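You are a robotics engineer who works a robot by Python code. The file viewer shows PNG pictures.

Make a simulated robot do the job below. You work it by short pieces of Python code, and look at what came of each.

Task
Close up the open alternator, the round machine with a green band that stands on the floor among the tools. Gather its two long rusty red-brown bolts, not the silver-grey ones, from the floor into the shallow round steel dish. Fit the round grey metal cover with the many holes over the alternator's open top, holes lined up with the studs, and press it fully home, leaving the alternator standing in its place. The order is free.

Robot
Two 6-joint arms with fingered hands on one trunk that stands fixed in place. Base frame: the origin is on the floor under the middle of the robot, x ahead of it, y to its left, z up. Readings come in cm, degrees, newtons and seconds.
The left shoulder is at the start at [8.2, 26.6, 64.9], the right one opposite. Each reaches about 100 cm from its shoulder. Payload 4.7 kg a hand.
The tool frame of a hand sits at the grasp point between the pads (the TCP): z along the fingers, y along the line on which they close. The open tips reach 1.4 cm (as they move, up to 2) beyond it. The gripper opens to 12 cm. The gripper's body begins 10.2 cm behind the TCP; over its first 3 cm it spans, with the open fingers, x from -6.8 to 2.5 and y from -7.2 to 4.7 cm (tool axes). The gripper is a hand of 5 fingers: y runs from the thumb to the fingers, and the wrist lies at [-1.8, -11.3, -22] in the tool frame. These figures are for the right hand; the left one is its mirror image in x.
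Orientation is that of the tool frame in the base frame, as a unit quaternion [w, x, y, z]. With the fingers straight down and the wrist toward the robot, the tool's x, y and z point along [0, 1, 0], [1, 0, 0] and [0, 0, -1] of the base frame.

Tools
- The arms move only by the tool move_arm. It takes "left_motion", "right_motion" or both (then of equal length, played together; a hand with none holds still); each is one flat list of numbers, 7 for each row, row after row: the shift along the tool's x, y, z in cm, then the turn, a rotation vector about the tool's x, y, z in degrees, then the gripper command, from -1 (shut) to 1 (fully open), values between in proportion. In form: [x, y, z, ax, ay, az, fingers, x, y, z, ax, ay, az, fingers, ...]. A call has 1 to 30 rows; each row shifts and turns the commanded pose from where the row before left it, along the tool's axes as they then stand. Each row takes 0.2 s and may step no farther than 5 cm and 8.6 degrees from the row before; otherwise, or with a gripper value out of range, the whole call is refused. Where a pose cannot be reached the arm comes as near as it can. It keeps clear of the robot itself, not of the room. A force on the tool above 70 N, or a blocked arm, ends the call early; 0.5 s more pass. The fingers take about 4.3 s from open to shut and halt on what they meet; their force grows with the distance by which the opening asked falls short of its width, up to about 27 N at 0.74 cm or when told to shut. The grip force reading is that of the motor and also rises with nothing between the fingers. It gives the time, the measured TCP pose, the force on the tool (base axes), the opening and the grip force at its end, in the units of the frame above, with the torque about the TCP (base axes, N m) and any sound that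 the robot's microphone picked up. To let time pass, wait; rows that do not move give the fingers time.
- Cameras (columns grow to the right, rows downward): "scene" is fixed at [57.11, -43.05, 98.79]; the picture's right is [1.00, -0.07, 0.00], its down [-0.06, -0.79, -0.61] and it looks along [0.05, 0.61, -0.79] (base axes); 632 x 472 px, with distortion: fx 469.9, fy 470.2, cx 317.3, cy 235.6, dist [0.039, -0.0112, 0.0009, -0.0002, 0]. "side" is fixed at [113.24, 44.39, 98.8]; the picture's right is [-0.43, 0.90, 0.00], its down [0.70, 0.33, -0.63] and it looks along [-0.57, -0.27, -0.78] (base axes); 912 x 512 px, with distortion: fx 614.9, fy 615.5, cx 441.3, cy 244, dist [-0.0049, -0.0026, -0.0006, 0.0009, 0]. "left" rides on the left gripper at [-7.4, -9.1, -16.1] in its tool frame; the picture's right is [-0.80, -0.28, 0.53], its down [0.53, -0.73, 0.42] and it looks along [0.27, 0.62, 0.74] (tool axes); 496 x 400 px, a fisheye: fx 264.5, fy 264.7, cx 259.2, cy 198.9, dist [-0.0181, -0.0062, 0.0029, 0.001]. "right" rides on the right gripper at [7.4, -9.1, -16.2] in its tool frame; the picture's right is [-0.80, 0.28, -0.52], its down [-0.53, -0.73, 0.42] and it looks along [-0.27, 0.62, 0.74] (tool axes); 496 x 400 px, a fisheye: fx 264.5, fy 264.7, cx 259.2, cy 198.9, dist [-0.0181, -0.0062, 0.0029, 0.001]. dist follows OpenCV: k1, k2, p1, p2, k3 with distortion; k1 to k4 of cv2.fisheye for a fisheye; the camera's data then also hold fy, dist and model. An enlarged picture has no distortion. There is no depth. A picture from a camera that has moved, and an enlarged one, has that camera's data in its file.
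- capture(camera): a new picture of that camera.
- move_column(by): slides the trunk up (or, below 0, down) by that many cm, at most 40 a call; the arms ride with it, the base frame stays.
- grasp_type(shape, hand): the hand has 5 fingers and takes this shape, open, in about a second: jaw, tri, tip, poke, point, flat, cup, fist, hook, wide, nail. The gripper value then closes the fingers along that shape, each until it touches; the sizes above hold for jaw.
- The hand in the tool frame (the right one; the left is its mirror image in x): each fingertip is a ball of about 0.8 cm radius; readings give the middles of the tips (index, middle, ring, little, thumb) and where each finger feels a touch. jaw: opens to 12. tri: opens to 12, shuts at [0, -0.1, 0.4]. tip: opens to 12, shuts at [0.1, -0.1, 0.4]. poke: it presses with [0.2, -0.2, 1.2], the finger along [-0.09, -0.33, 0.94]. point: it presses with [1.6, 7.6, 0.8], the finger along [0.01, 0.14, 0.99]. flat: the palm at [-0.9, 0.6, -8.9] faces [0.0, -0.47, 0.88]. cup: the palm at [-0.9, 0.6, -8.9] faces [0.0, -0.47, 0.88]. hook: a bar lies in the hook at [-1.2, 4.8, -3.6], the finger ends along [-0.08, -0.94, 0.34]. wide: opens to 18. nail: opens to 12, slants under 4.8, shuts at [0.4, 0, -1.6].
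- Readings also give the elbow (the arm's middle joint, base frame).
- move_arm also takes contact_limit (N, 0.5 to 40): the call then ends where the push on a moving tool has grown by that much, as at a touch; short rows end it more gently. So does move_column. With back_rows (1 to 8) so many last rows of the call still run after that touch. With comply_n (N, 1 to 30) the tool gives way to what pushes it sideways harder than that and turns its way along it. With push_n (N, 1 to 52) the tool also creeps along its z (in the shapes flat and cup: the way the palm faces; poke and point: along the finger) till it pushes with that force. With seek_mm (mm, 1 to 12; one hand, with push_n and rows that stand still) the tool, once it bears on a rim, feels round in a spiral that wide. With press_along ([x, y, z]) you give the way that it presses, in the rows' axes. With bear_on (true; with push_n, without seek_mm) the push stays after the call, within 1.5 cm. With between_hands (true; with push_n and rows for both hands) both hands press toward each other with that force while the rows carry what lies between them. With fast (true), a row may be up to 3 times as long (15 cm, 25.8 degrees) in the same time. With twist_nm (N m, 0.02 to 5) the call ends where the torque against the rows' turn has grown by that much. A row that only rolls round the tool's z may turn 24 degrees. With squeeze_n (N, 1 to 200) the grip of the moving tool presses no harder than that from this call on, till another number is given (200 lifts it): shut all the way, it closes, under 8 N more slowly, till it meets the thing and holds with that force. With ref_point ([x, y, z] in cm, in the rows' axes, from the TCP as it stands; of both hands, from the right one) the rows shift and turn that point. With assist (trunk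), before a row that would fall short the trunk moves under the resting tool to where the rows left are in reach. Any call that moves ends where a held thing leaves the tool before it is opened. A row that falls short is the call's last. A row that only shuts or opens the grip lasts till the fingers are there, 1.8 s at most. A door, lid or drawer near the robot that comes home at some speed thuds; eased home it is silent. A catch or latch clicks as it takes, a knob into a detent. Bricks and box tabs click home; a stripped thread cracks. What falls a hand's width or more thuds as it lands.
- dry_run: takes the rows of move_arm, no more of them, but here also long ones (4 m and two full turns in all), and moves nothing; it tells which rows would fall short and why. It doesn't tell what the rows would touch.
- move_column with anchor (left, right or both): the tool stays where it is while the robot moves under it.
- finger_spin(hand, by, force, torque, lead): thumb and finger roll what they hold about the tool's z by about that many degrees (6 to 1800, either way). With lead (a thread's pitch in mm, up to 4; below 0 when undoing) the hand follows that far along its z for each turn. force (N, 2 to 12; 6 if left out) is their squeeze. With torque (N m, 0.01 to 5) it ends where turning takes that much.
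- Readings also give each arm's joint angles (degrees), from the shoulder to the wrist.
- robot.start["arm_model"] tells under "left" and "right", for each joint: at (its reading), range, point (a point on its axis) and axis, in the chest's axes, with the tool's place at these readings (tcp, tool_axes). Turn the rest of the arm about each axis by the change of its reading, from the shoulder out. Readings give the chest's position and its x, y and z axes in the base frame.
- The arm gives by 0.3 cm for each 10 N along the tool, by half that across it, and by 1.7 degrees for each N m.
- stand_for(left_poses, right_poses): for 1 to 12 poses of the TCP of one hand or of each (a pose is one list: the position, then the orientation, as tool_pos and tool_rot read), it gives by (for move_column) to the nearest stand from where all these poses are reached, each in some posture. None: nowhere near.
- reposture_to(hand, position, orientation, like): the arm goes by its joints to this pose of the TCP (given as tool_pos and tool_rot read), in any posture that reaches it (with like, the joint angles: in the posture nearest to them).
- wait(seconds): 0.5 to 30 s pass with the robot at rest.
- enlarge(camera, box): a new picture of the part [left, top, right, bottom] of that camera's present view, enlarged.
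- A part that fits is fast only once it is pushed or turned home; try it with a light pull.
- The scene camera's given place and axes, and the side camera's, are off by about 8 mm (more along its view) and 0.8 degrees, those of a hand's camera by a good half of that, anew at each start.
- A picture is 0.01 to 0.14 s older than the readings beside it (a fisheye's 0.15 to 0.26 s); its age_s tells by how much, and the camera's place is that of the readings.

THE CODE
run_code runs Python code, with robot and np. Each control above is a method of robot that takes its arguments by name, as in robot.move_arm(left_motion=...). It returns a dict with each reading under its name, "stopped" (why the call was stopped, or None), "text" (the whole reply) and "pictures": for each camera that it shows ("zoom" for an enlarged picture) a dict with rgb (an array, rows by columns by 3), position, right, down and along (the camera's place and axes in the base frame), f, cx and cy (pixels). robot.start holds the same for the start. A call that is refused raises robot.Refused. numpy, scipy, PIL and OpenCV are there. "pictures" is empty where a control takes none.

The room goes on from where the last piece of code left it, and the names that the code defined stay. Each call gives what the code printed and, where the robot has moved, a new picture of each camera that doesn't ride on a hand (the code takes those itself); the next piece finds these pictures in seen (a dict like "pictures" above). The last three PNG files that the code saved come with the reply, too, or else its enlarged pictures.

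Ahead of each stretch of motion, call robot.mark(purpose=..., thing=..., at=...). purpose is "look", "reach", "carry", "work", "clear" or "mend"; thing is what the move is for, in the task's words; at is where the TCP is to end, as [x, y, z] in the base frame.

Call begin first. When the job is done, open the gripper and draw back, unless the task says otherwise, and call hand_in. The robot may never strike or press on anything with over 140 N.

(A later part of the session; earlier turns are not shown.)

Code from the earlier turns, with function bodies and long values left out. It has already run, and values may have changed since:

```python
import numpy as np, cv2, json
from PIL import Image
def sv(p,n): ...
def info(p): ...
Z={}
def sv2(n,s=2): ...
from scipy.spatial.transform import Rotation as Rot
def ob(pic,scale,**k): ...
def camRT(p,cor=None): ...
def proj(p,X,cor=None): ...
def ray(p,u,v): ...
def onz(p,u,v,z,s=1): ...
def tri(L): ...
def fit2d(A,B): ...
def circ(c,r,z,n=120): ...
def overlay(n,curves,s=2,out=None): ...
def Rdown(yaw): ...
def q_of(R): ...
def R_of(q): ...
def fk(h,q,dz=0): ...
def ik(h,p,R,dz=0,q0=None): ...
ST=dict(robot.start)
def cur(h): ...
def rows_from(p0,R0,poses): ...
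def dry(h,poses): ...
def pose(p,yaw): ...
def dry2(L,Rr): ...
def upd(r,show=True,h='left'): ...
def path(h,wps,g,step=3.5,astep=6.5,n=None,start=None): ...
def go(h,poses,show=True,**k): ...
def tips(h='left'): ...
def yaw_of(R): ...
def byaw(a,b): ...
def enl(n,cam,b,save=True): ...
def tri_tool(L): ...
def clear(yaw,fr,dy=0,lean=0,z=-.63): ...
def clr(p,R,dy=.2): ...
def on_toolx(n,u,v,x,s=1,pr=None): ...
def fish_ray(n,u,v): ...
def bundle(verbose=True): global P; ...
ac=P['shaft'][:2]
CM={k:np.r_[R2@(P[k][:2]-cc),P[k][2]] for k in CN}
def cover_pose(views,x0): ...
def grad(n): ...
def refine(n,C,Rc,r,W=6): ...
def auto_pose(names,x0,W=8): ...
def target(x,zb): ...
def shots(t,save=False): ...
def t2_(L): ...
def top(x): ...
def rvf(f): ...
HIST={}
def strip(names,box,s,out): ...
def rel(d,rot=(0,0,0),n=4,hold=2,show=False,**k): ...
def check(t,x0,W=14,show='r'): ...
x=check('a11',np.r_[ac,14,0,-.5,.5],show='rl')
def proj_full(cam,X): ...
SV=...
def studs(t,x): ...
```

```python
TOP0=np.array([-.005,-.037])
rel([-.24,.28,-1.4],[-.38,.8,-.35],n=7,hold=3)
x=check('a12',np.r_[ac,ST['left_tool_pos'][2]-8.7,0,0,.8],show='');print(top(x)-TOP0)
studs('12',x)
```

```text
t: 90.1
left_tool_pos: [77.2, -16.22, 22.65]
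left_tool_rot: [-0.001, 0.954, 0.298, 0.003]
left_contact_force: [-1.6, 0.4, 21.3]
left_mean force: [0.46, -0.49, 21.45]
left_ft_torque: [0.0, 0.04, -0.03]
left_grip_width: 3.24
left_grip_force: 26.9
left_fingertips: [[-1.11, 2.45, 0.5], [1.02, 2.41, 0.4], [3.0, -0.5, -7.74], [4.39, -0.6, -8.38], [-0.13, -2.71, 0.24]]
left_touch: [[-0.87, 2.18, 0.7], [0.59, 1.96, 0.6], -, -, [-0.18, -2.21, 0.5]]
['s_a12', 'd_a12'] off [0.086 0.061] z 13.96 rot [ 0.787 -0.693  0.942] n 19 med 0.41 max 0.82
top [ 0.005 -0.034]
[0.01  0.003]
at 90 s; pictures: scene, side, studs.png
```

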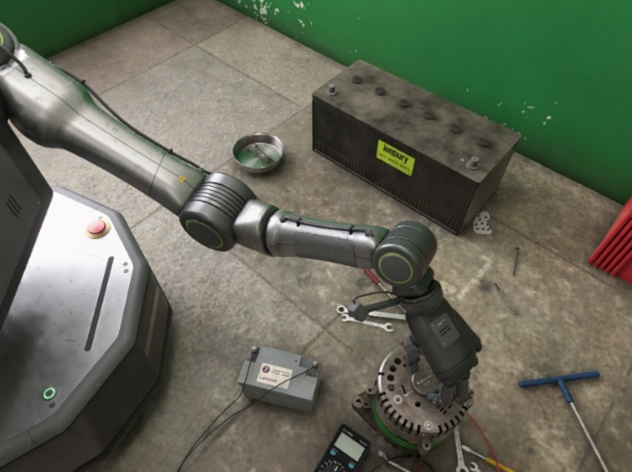

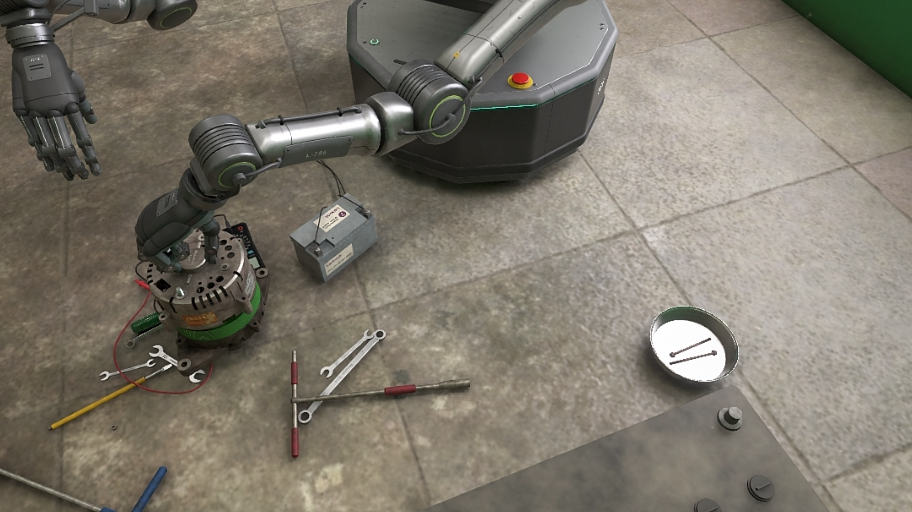

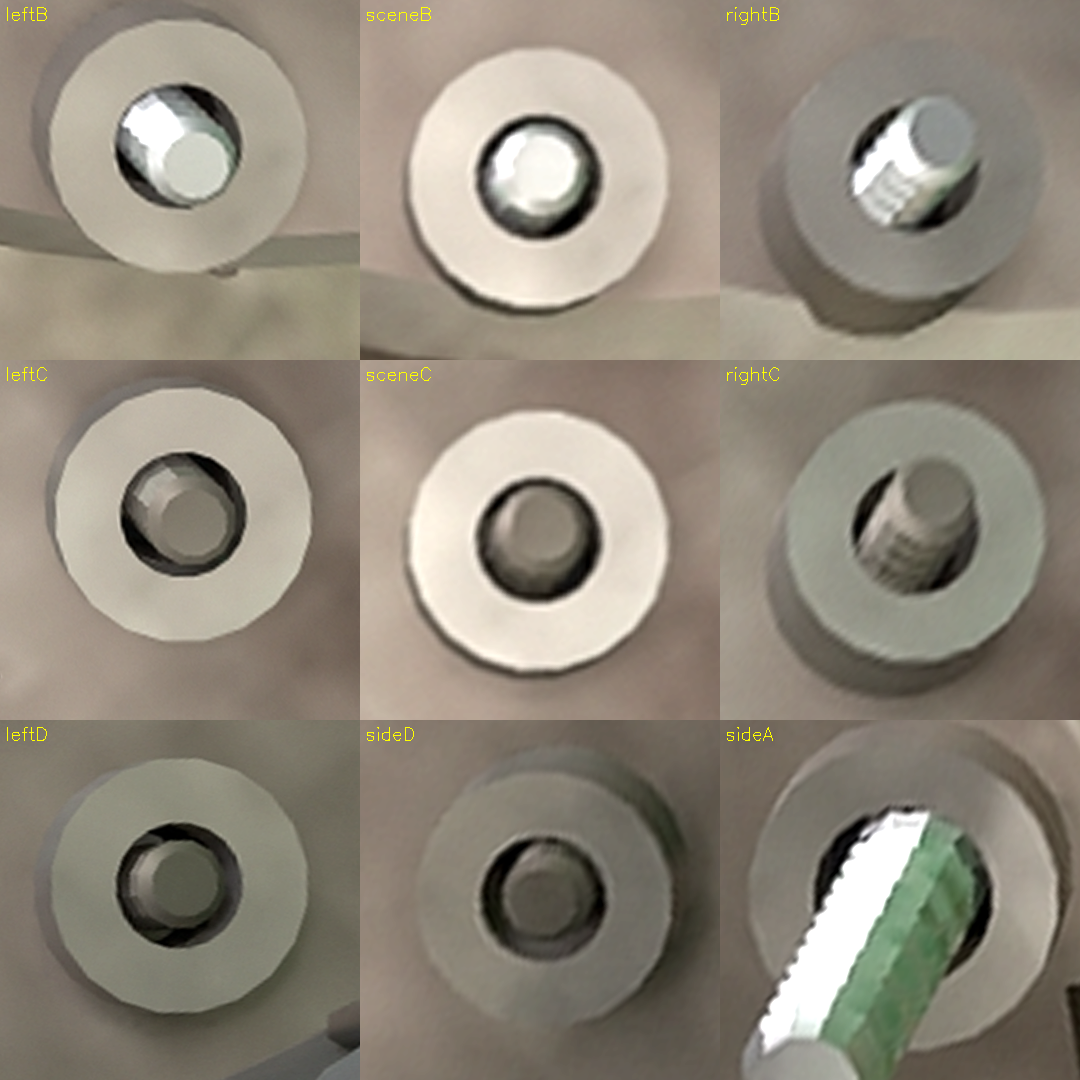

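```python
rel([-.38,.43,-2.4],[-1.3,2.4,-.2],n=9,hold=4)
x=check('a13',np.r_[ac,ST['left_tool_pos'][2]-8.55,0,0,.8],show='r');print(top(x)-TOP0)
studs('13',x)
```

```text
t: 92.8
left_tool_pos: [77.22, -16.08, 22.14]
left_tool_rot: [0.018, 0.955, 0.295, -0.015]
left_contact_force: [0.0, 0.2, 53.0]
left_mean force: [0.47, -0.13, 53.33]
left_ft_torque: [-0.4, -0.17, -0.04]
left_grip_width: 3.32
left_grip_force: 26.3
left_fingertips: [[-1.07, 2.46, 0.4], [0.94, 2.32, 0.29], [3.0, -0.5, -7.74], [4.39, -0.6, -8.38], [-0.1, -2.76, 0.31]]
left_touch: [[-0.64, 2.43, 1.08], [0.71, 1.86, 0.77], -, -, [-0.19, -2.41, 0.61]]
['s_a13', 'd_a13'] off [ 0.118 -0.16 ] z 13.55 rot [-1.296 -1.347  0.382] n 19 med 0.38 max 0.80
top [-0.042 -0.007]
[-0.037  0.03 ]
at 93 s; pictures: scene, side, r_a13.png, studs.png
```

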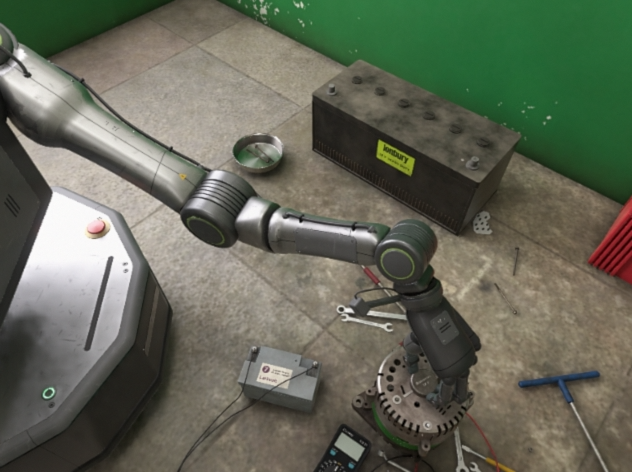

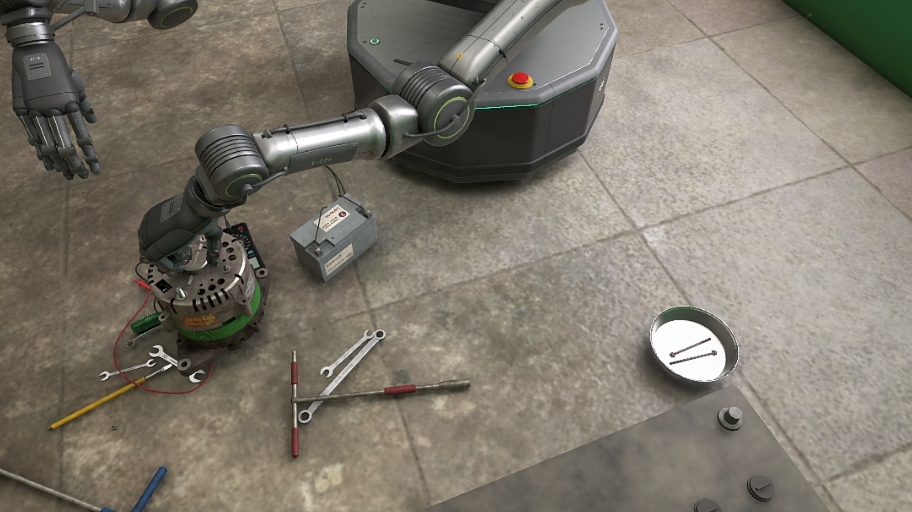

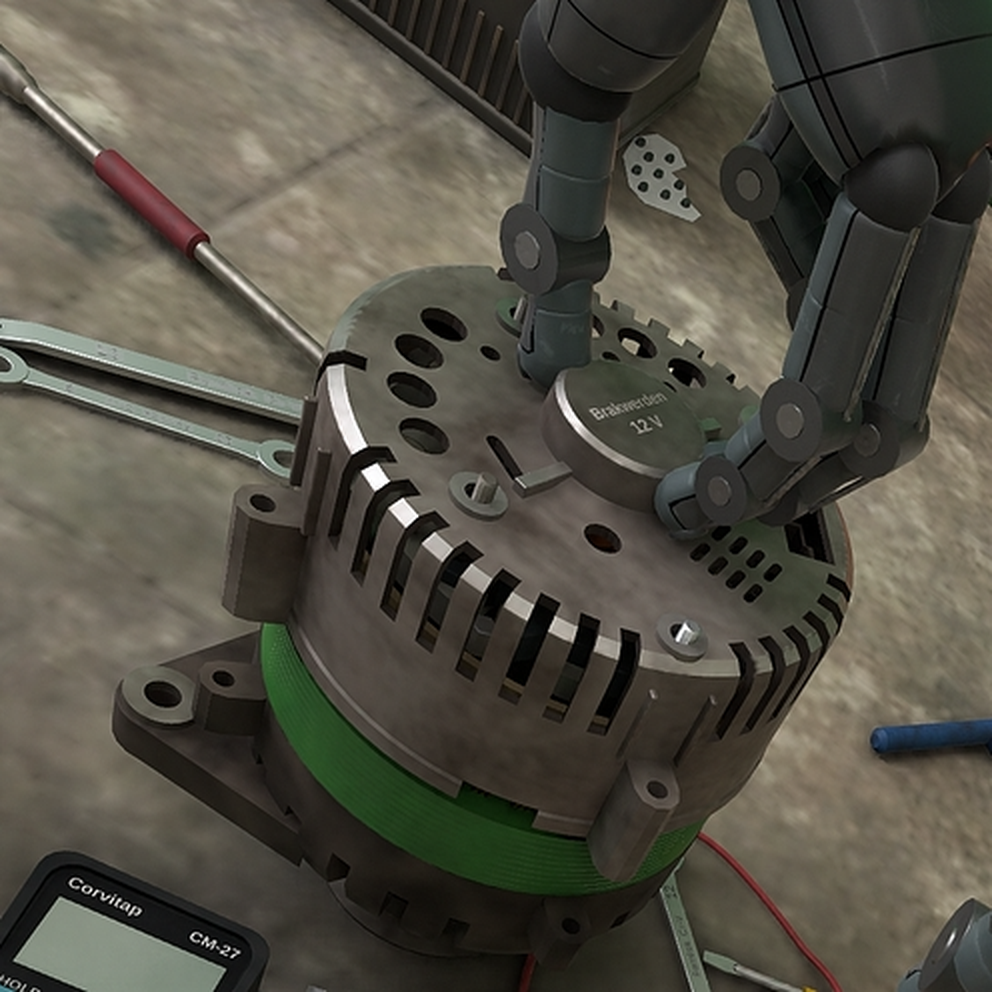

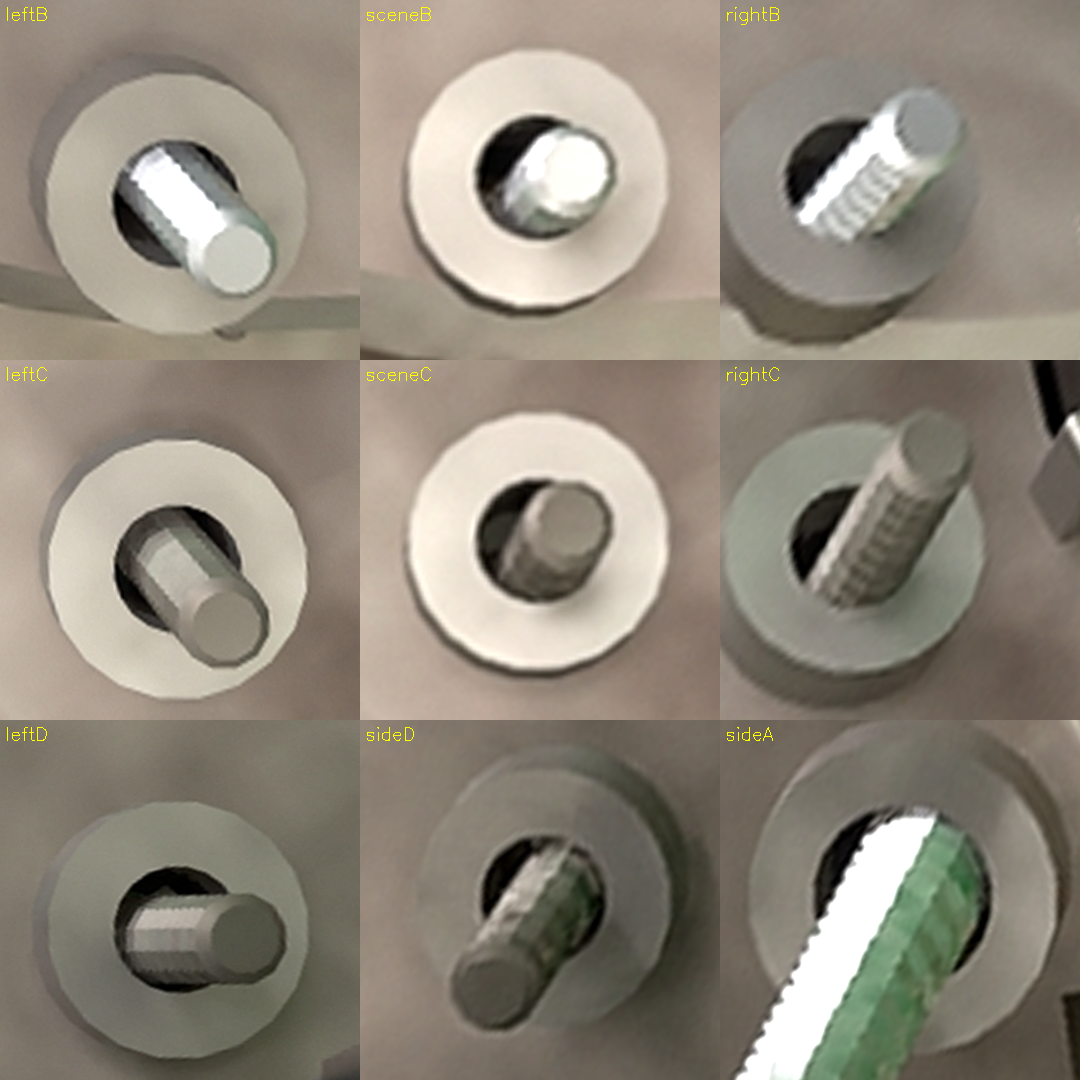

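```python
rel([-.02,.03,-1.0],[.9,.8,0],n=5,hold=4)
x=check('a14',np.r_[ac,ST['left_tool_pos'][2]-8.6,-.5,-.5,.5],show='r');print(top(x)-TOP0)
enl('d_gap','side',[165,285,275,350])
```

```text
t: 94.7
left_tool_pos: [77.21, -16.36, 22.08]
left_tool_rot: [0.014, 0.956, 0.294, -0.017]
left_contact_force: [-1.9, 1.0, 68.4]
left_mean force: [-2.03, 0.53, 68.58]
left_ft_torque: [-0.54, -0.11, -0.04]
left_grip_width: 3.43
left_grip_force: 27.3
left_fingertips: [[-1.04, 2.41, 0.37], [1.04, 2.2, 0.31], [3.0, -0.5, -7.74], [4.39, -0.6, -8.38], [-0.09, -2.93, 0.23]]
left_touch: [[-0.68, 2.38, 1.08], [0.74, 1.8, 0.79], -, -, [-0.16, -2.65, 0.64]]
['s_a14', 'd_a14'] off [ 0.118 -0.156] z 13.55 rot [-1.275 -1.33   0.448] n 19 med 0.32 max 0.79
top [-0.04  -0.005]
[-0.035  0.032]
at 95 s; pictures: scene, side, r_a14.png, d_gap.png
```

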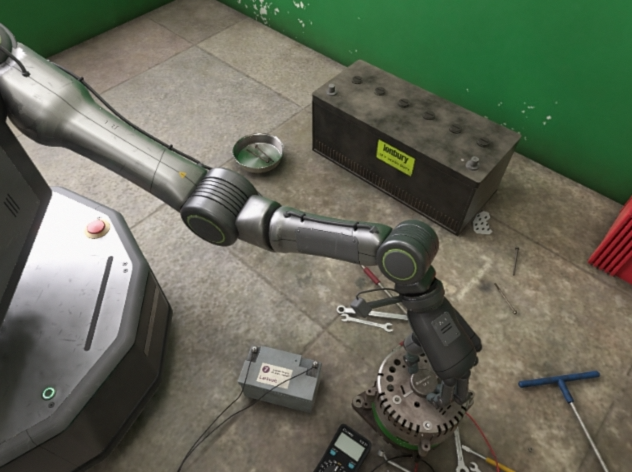

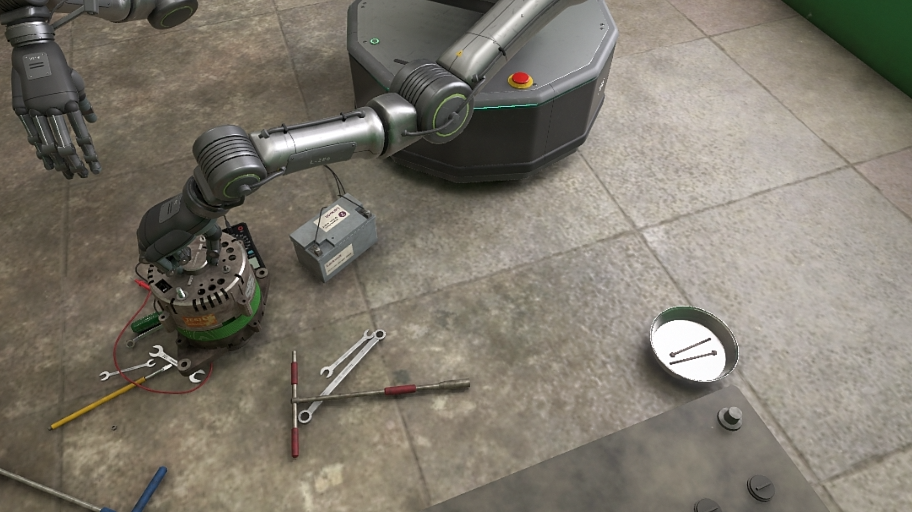

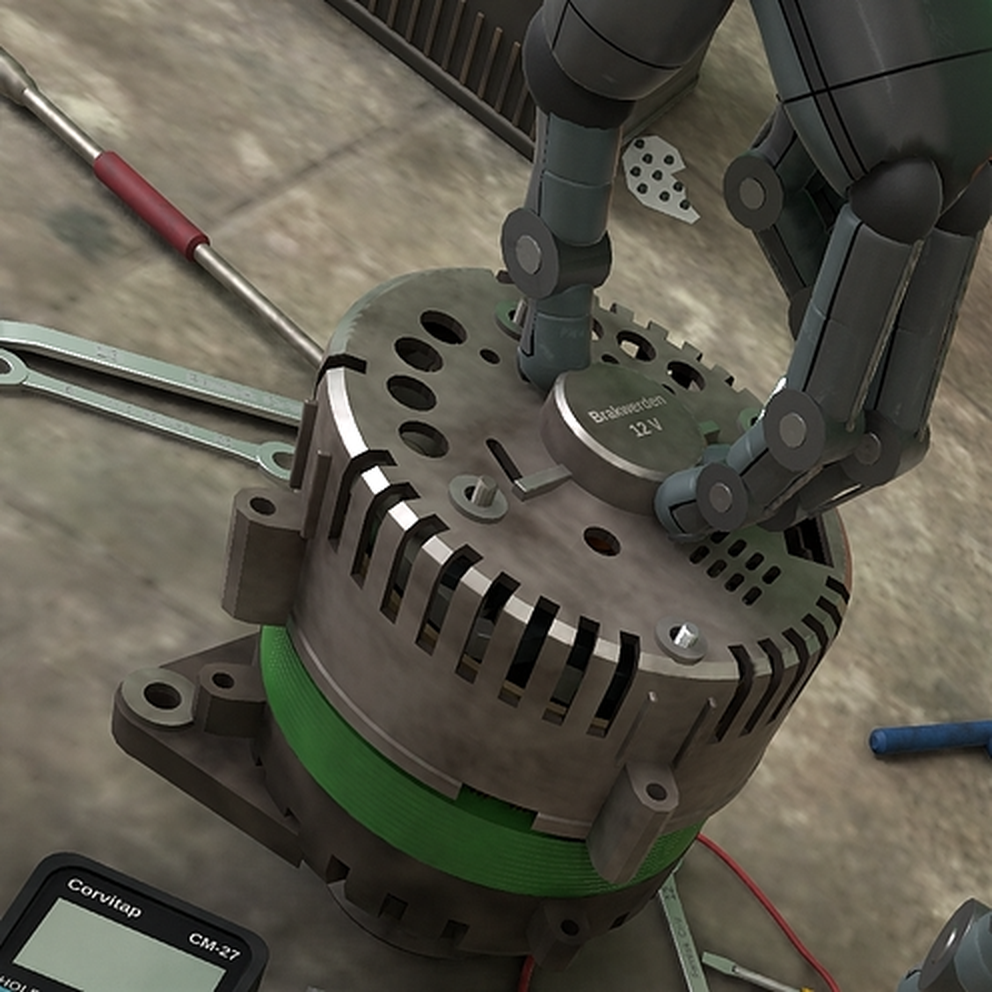

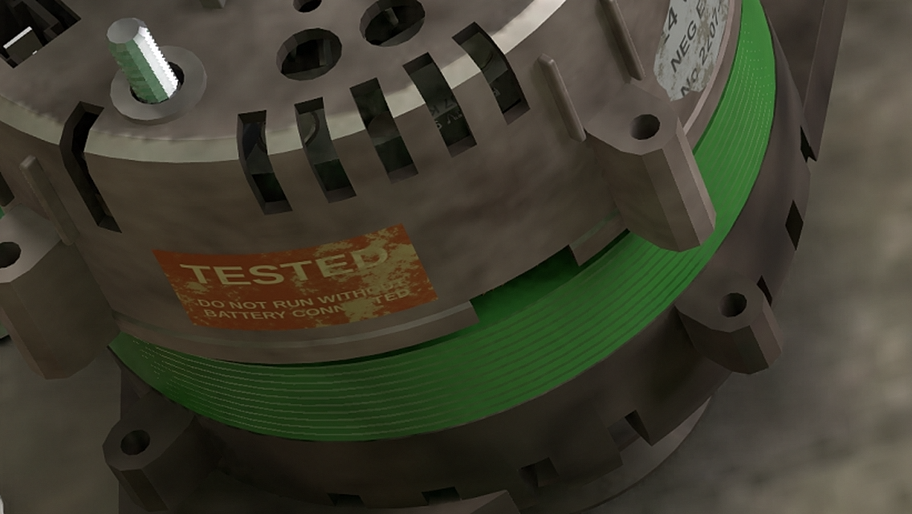

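```python
rel([.59,-.72,4.37],[.9,-3.7,.4],n=9,hold=3)
x=check('a15',np.r_[ac,ST['left_tool_pos'][2]-8.65,-.5,-.5,.5],show='r');print(top(x)-TOP0)
studs('15',x)
```

```text
t: 97.2
left_tool_pos: [77.35, -16.4, 22.2]
left_tool_rot: [-0.009, 0.954, 0.299, 0.002]
left_contact_force: [-2.9, 2.0, 2.6]
left_mean force: [-3.15, 1.93, 2.63]
left_ft_torque: [-0.02, 0.0, 0.0]
left_grip_width: 3.22
left_grip_force: 27.0
left_fingertips: [[-1.16, 2.4, 0.5], [0.95, 2.23, 0.39], [3.0, -0.5, -7.74], [4.39, -0.6, -8.38], [-0.12, -2.79, 0.27]]
left_touch: [[-0.95, 1.92, 0.52], [0.7, 1.77, 0.62], -, -, [-0.24, -2.18, 0.36]]
['s_a15', 'd_a15'] off [0.125 0.04 ] z 13.56 rot [ 0.799 -0.724  1.239] n 19 med 0.38 max 0.79
top [ 0.04  -0.056]
[ 0.045 -0.019]
at 97 s; pictures: scene, side, r_a15.png, studs.png
```

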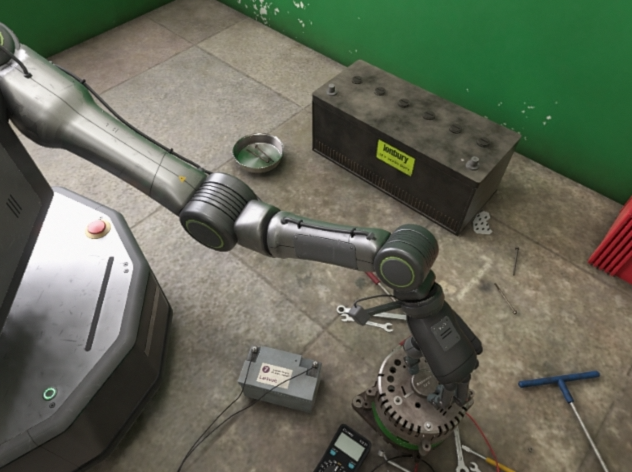

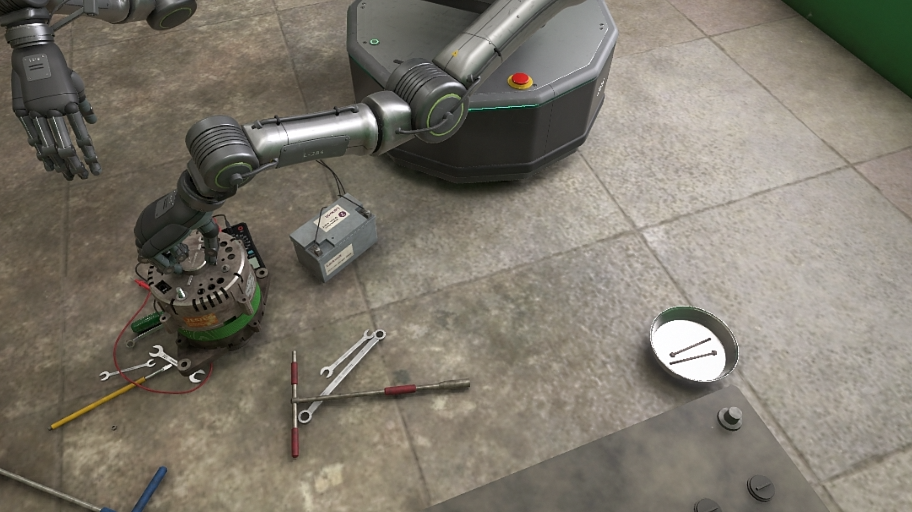

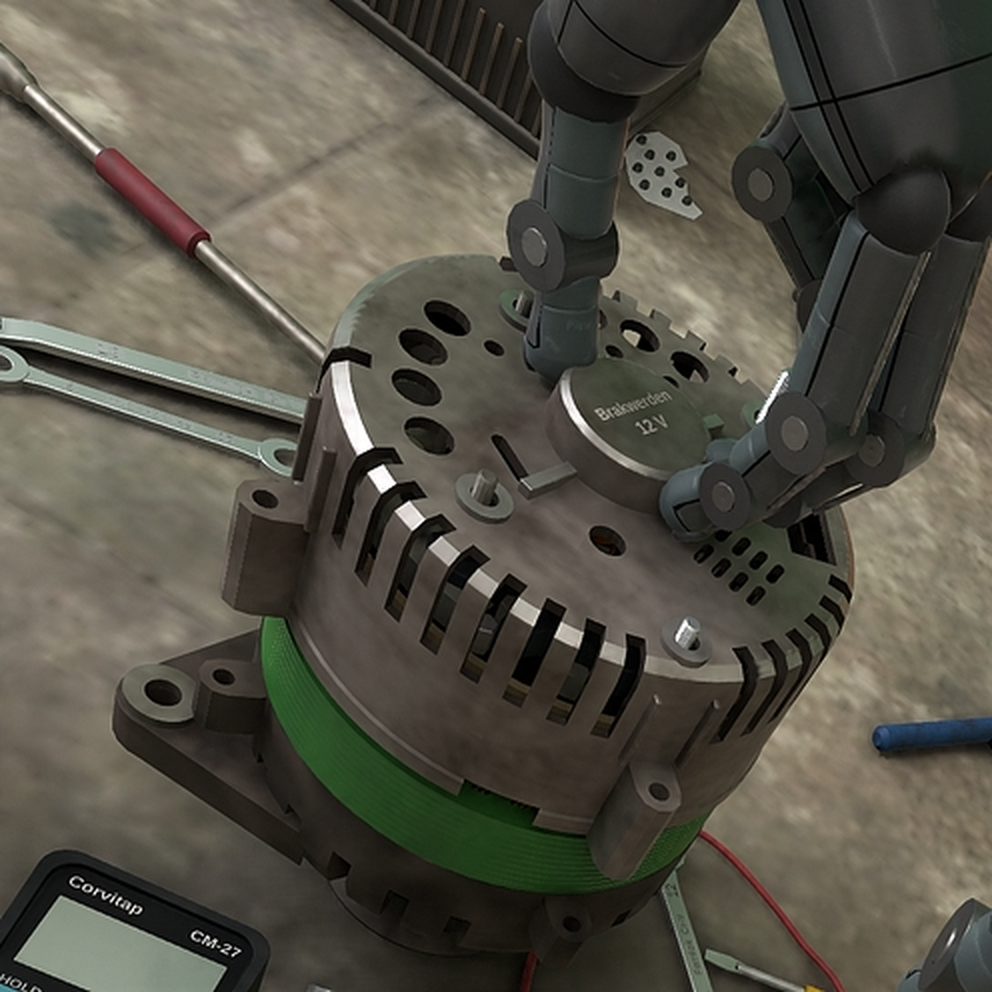

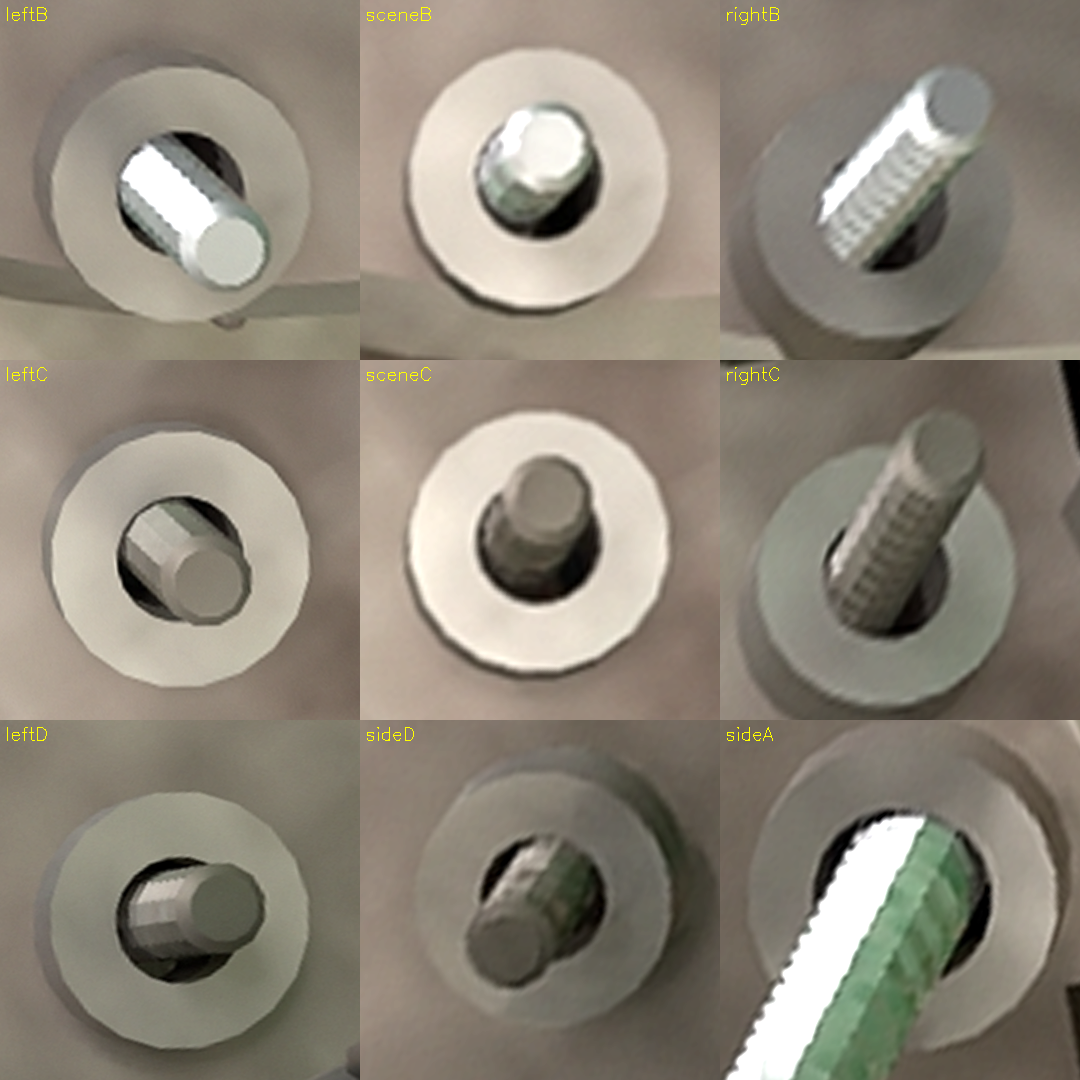

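```python
rel([-.26,.38,-1.4],[-2.0,2.35,-.7],n=6,hold=3)
x=check('a16',np.r_[ac,ST['left_tool_pos'][2]-8.65,0,0,.8],show='');print(top(x)-TOP0)
studs('16',x)
```

```text
t: 99.1
left_tool_pos: [77.33, -16.26, 22.11]
left_tool_rot: [0.005, 0.956, 0.293, -0.018]
left_contact_force: [-0.4, -0.4, 23.7]
left_mean force: [0.25, -0.27, 22.17]
left_ft_torque: [-0.02, 0.05, 0.02]
left_grip_width: 3.24
left_grip_force: 26.7
left_fingertips: [[-1.16, 2.4, 0.5], [0.98, 2.26, 0.36], [3.0, -0.5, -7.74], [4.39, -0.6, -8.38], [-0.12, -2.79, 0.27]]
left_touch: [[-0.76, 2.1, 0.69], [0.67, 1.78, 0.73], -, -, [-0.14, -2.3, 0.5]]
['s_a16', 'd_a16'] off [-0.143 -0.061] z 13.54 rot [-0.417  0.867  0.676] n 19 med 0.35 max 0.70
top [-0.04 -0.01]
[-0.035  0.027]
at 99 s; pictures: scene, side, studs.png
```

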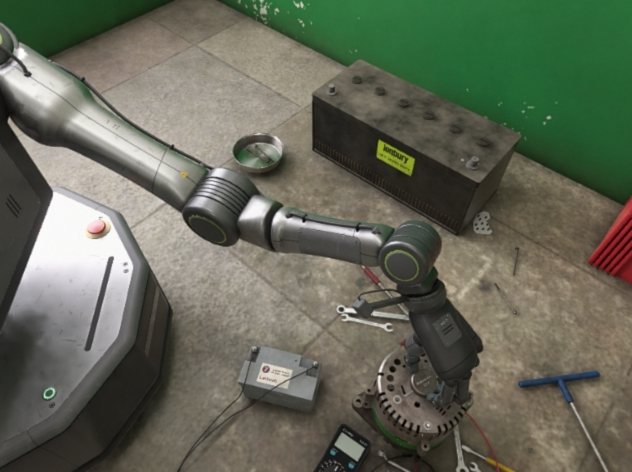

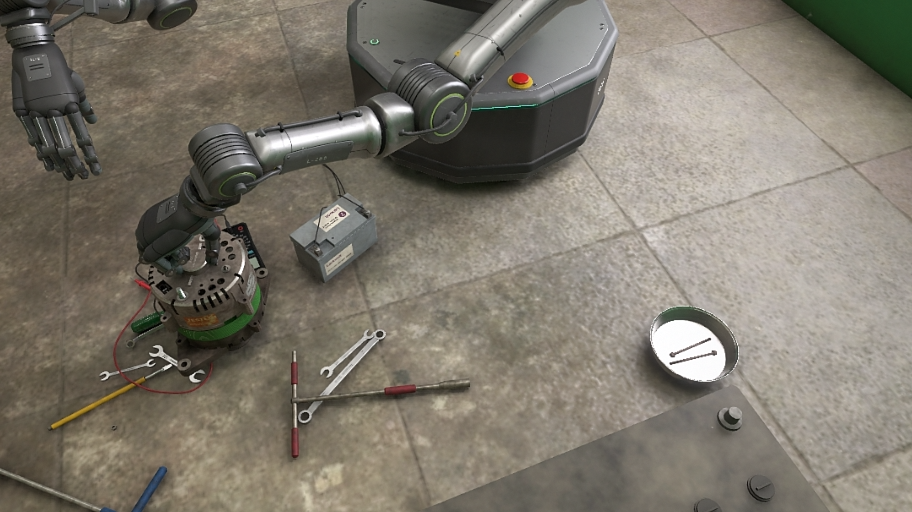

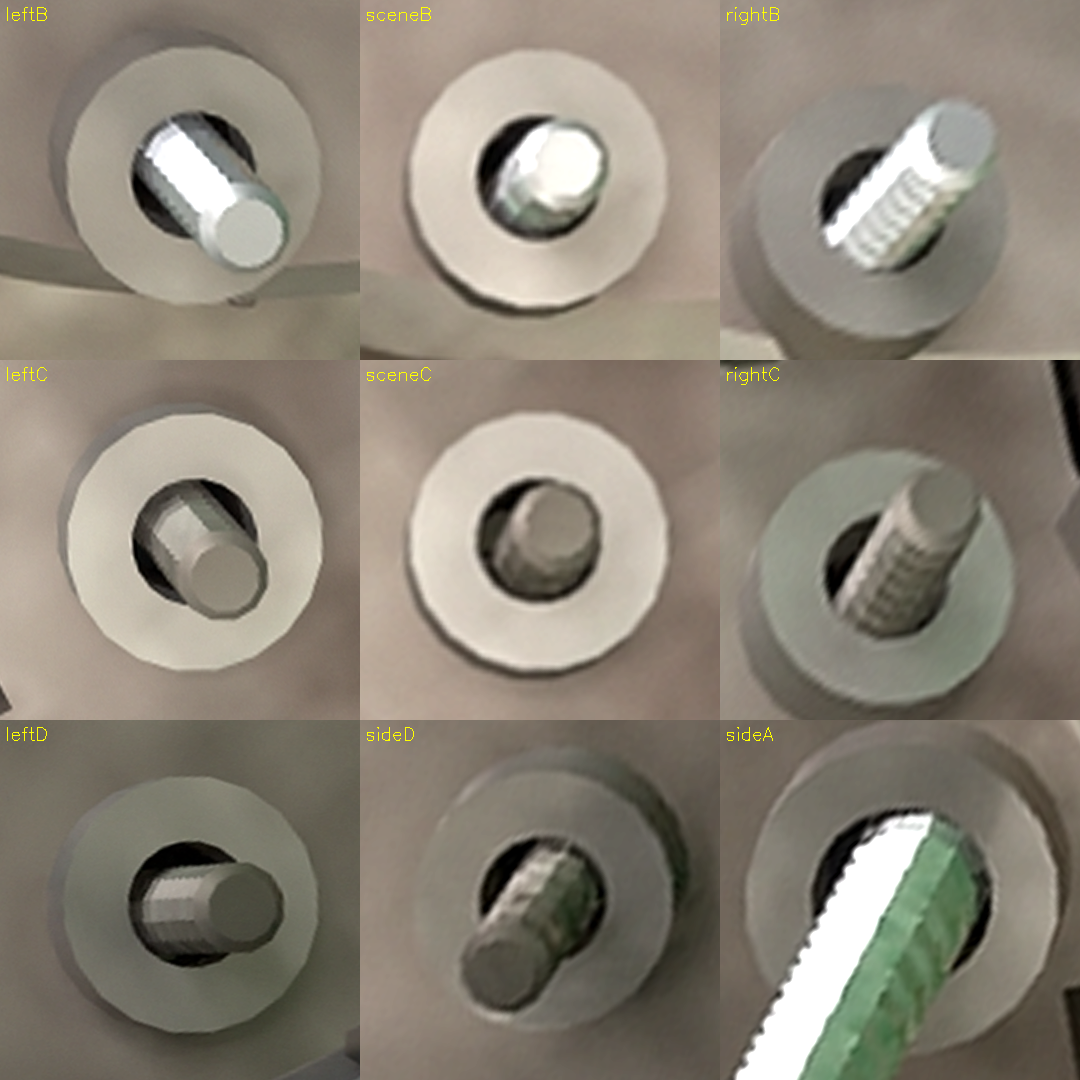

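```python
rel([-.10,.11,-.85],[0,0,0],n=4,hold=3)
x=check('a17',np.r_[ac,ST['left_tool_pos'][2]-8.6,0,0,.8],show='');print(top(x)-TOP0)
```

```text
t: 100.6
left_tool_pos: [77.3, -16.15, 21.74]
left_tool_rot: [0.006, 0.956, 0.293, -0.016]
left_contact_force: [1.9, -2.6, 26.6]
left_mean force: [2.4, -2.67, 26.96]
left_ft_torque: [-0.05, 0.02, 0.0]
left_grip_width: 3.22
left_grip_force: 26.9
left_fingertips: [[-1.11, 2.56, 0.58], [0.98, 2.26, 0.36], [3.0, -0.5, -7.74], [4.39, -0.6, -8.38], [-0.12, -2.79, 0.27]]
left_touch: [[-0.89, 2.24, 0.81], [0.6, 1.97, 0.71], -, -, [-0.25, -2.34, 0.59]]
heard: snap
['s_a17', 'd_a17'] off [-0.004 -0.048] z 13.05 rot [-0.08  -0.001  0.64 ] n 19 med 0.31 max 0.89
top [-0.004 -0.039]
[ 0.001 -0.002]
at 101 s; pictures: scene, side, 388_zoom.png, 389_zoom.png, 390_zoom.png
```

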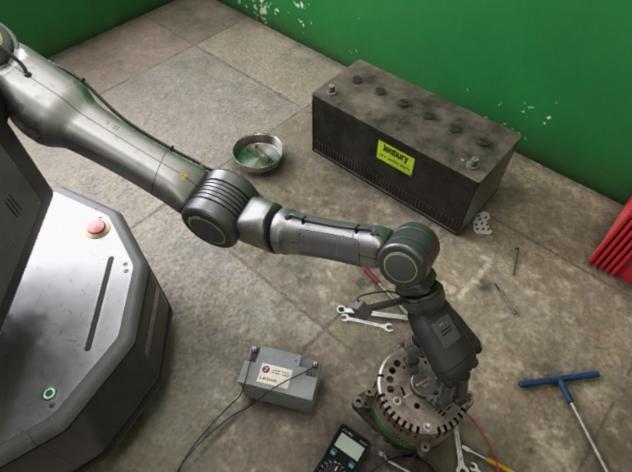

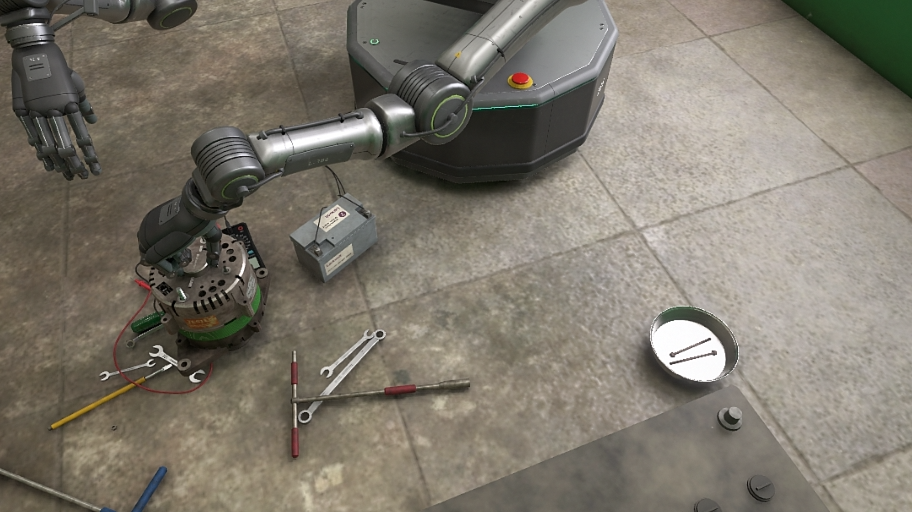

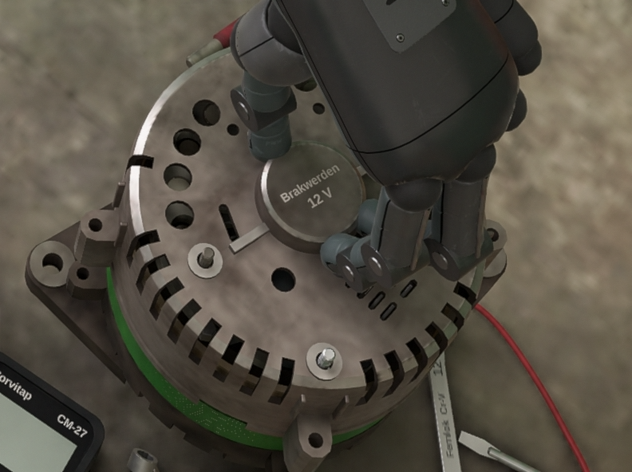

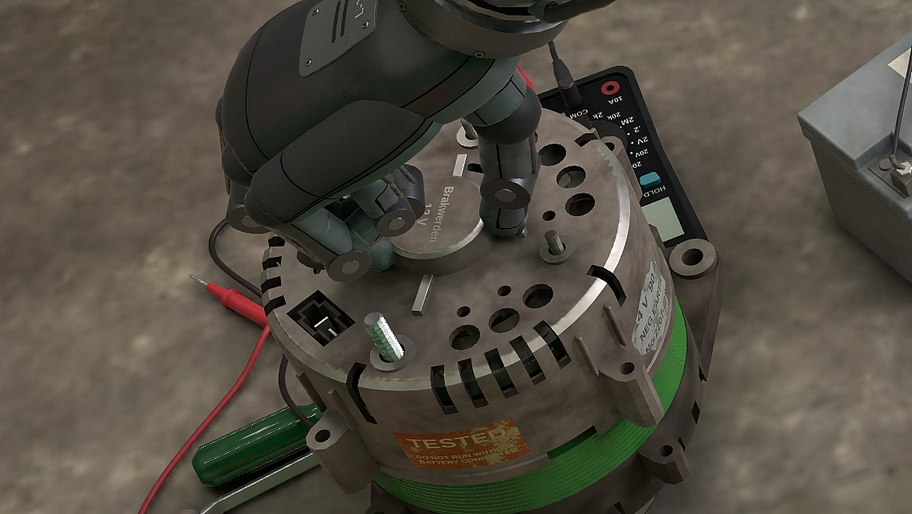

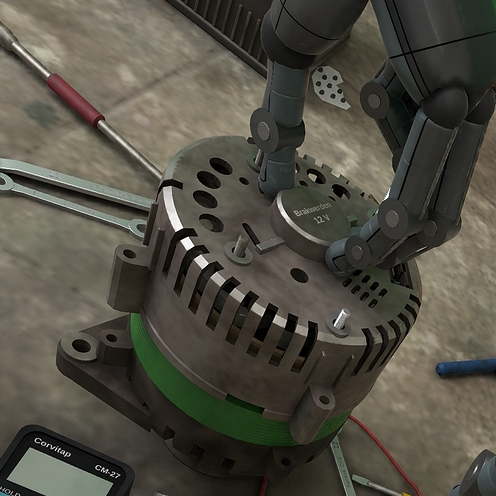

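```python
robot.mark(purpose='work',thing='round grey metal cover',at=[77.3,-16.2,21.8])
rel([.44,-.47,2.25],[1.1,-1.3,.1],n=7,hold=3)
x=check('a18',x,show='rd');print(top(x)-TOP0)
```

```text
t: 102.7
left_tool_pos: [77.28, -16.09, 21.8]
left_tool_rot: [-0.005, 0.956, 0.294, -0.01]
left_contact_force: [-2.2, 1.8, -6.3]
left_mean force: [-2.45, 1.76, -5.06]
left_ft_torque: [-0.03, -0.02, 0.0]
left_grip_width: 3.18
left_grip_force: 27.3
left_fingertips: [[-1.11, 2.56, 0.58], [0.98, 2.26, 0.36], [3.0, -0.5, -7.74], [4.39, -0.6, -8.38], [-0.12, -2.79, 0.27]]
left_touch: [[-0.89, 1.91, 0.57], [0.72, 1.8, 0.68], -, -, [-0.21, -2.15, 0.35]]
['s_a18', 'd_a18'] off [-0.001 -0.044] z 13.05 rot [-0.041  0.002  0.646] n 19 med 0.34 max 0.79
top [-0.001 -0.039]
[ 0.004 -0.002]
at 103 s; pictures: scene, side, r_a18.png, d_a18.png
```

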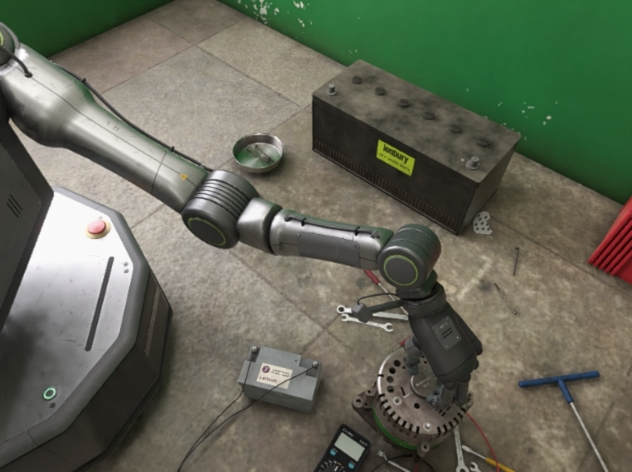

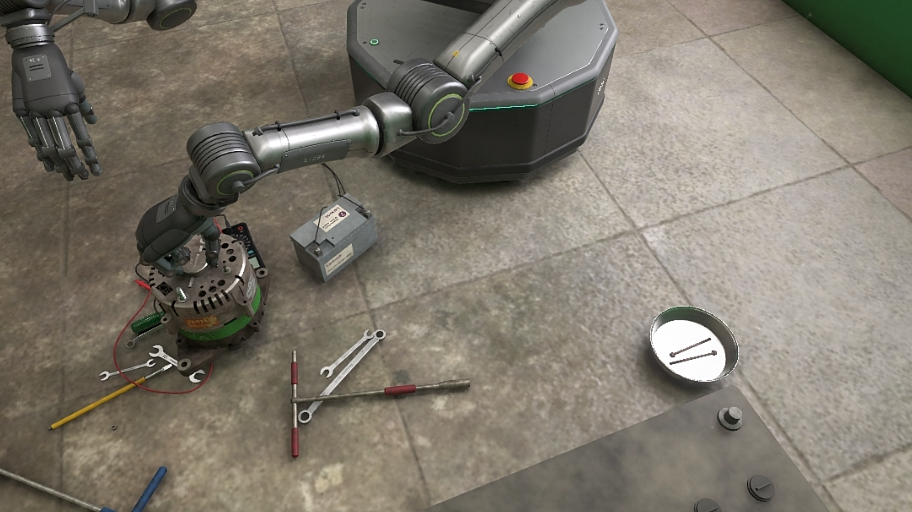

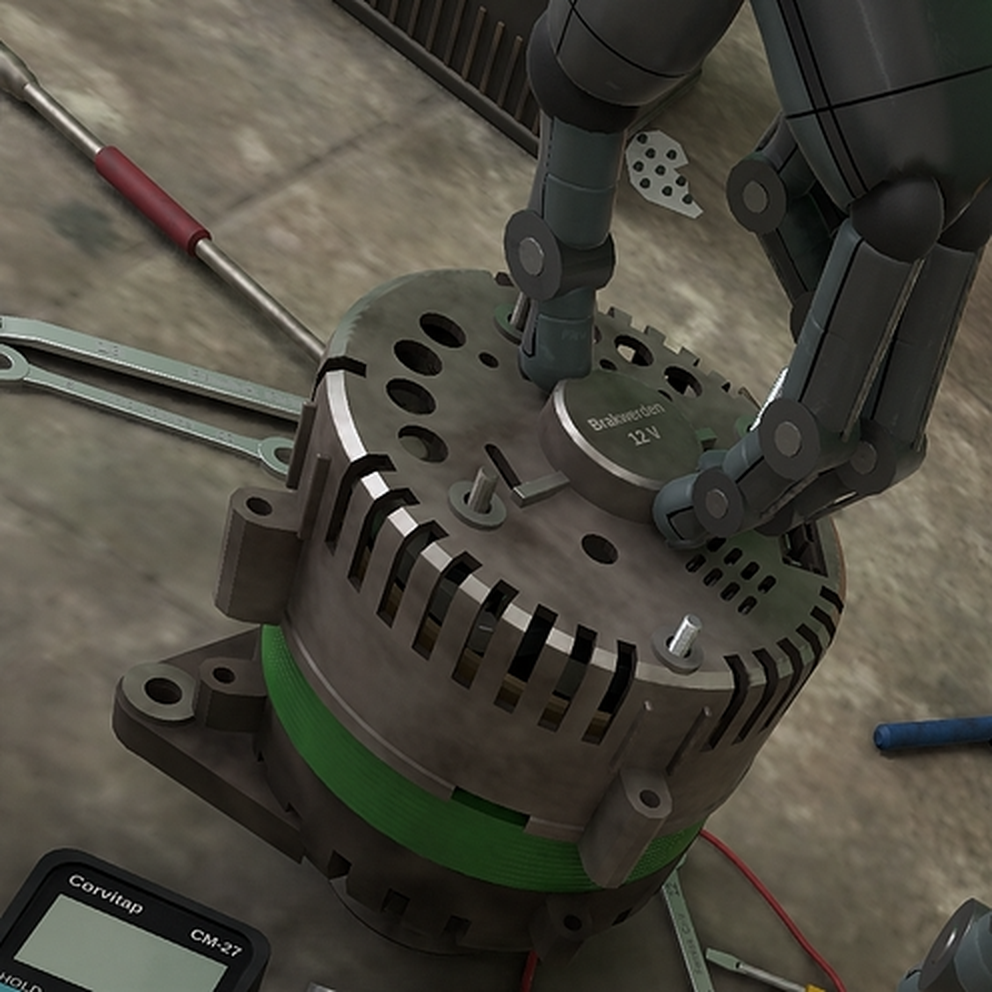

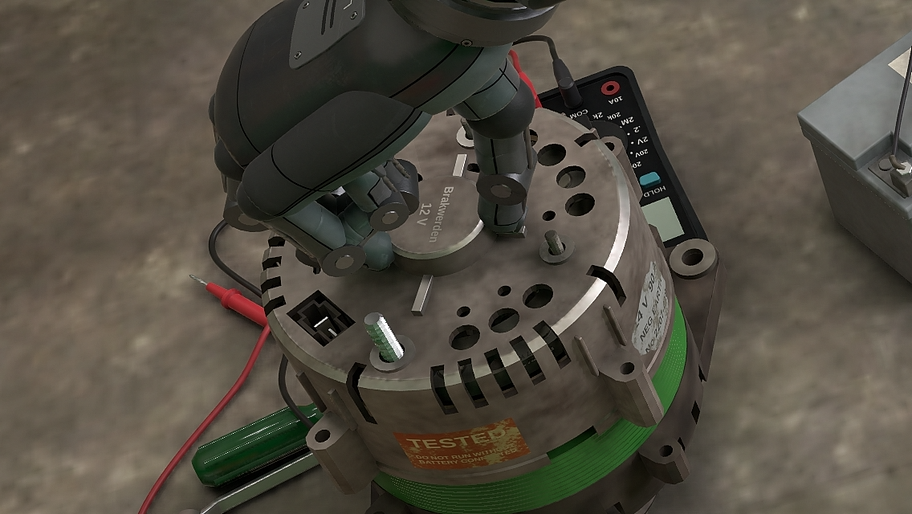

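```python
rel([0,0,.38],n=2,hold=3)
Fz=ST['left_mean force'][2]
x=check('a19',x,show='')
if Fz<-8 and abs(x[2]-13.05)<.05:
    p,R=cur('left');END=np.array([70,6,33.])
    robot.mark(purpose='clear',thing='round grey metal cover',at=END.tolist())
    upd(robot.move_arm(left_motion=[0,0,0,0,0,0,-.12]))
    p,R=cur('left')
    L=path('left',[(p+[0,0,4],R),(p+[-1,4,9.5],R),(END,Rdown(-40))],lambda i,n:-.12 if i<2 else 1,step=2.6)
    t=dry('left',L);print(len(L),t)
    if t.startswith('every') and ST['left_grip_width']>4.9: go('left',L)
    x=auto_pose(shots('a20')[1:3],x)
    sv2('r_a20');sv2('d_a20',1);enl('d_dishF','side',[640,290,770,400])
```

```text
t: 103.8
left_tool_pos: [77.23, -16.1, 21.79]
left_tool_rot: [-0.005, 0.956, 0.294, -0.011]
left_contact_force: [-3.8, 3.3, -10.6]
left_mean force: [-2.62, 2.76, -10.45]
left_ft_torque: [-0.03, -0.04, -0.03]
left_grip_width: 3.12
left_grip_force: 27.3
left_fingertips: [[-1.11, 2.56, 0.58], [0.98, 2.26, 0.36], [3.0, -0.5, -7.74], [4.39, -0.6, -8.38], [-0.12, -2.79, 0.27]]
left_touch: [[-0.96, 1.89, 0.54], [0.69, 1.82, 0.65], -, -, [-0.21, -2.28, 0.4]]
['s_a19', 'd_a19'] off [-0.001 -0.044] z 13.05 rot [-0.033  0.01   0.648] n 19 med 0.34 max 0.81
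top [-0.   -0.04]
t: 106.0
left_tool_pos: [77.25, -16.28, 21.94]
left_tool_rot: [-0.007, 0.956, 0.294, -0.01]
left_contact_force: [0.4, 0.5, 0.4]
left_mean force: [-0.09, 0.45, -1.29]
left_ft_torque: [0.02, 0.0, -0.02]
left_grip_width: 5.32
left_grip_force: 0.0
left_shape: tri
left_fingertips: [[-0.9, 3.56, 0.53], [1.02, 3.52, 0.44], [2.97, -0.74, -6.58], [4.3, -0.94, -7.34], [0.01, -3.64, 0.29]]
left_joint angles: [66.8, -12.8, 0.0, 44.8, 21.0, -74.3, -26.9]
left_elbow: [44.34, 9.31, 38.27]
left joints allow a turn about the tool's z of: [20.0, -10.0]
chest position: [0.28, -0.1, 54.45]
15 every row is in reach
left fingertips at the last pose, as now bent (base frame): [[72.2, 3.0, 32.8], [73.5, 4.5, 32.7], [71.4, 8.8, 39.8], [72.2, 9.9, 40.6], [67.4, 8.3, 32.9]]
t: 109.5
left_tool_pos: [70.05, 5.96, 33.23]
left_tool_rot: [0.005, 0.907, 0.42, 0.0]
left_contact_force: [-0.6, 0.1, -0.2]
left_ft_torque: [-0.03, 0.0, -0.04]
left_grip_width: 11.82
left_grip_force: 0.0
left_shape: tri
left_fingertips: [[-1.05, 6.8, 0.4], [1.01, 6.82, 0.54], [2.91, -0.83, -6.62], [4.34, -1.03, -7.37], [0.03, -6.93, 0.2]]
left_joint angles: [51.7, 1.8, 0.0, 98.3, 24.3, -109.7, -9.6]
left_elbow: [43.14, 22.33, 30.13]
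left joints allow a turn about the tool's z of: [60.0, -60.0]
chest position: [0.27, -0.06, 54.45]
['s_a20', 'd_a20'] off [-0.006 -0.05 ] z 13.05 rot [-0.071  0.031  0.65 ] n 19 med 0.35 max 0.90
at 110 s; pictures: scene, side, r_a20.png, d_a20.png, d_dishF.png
```

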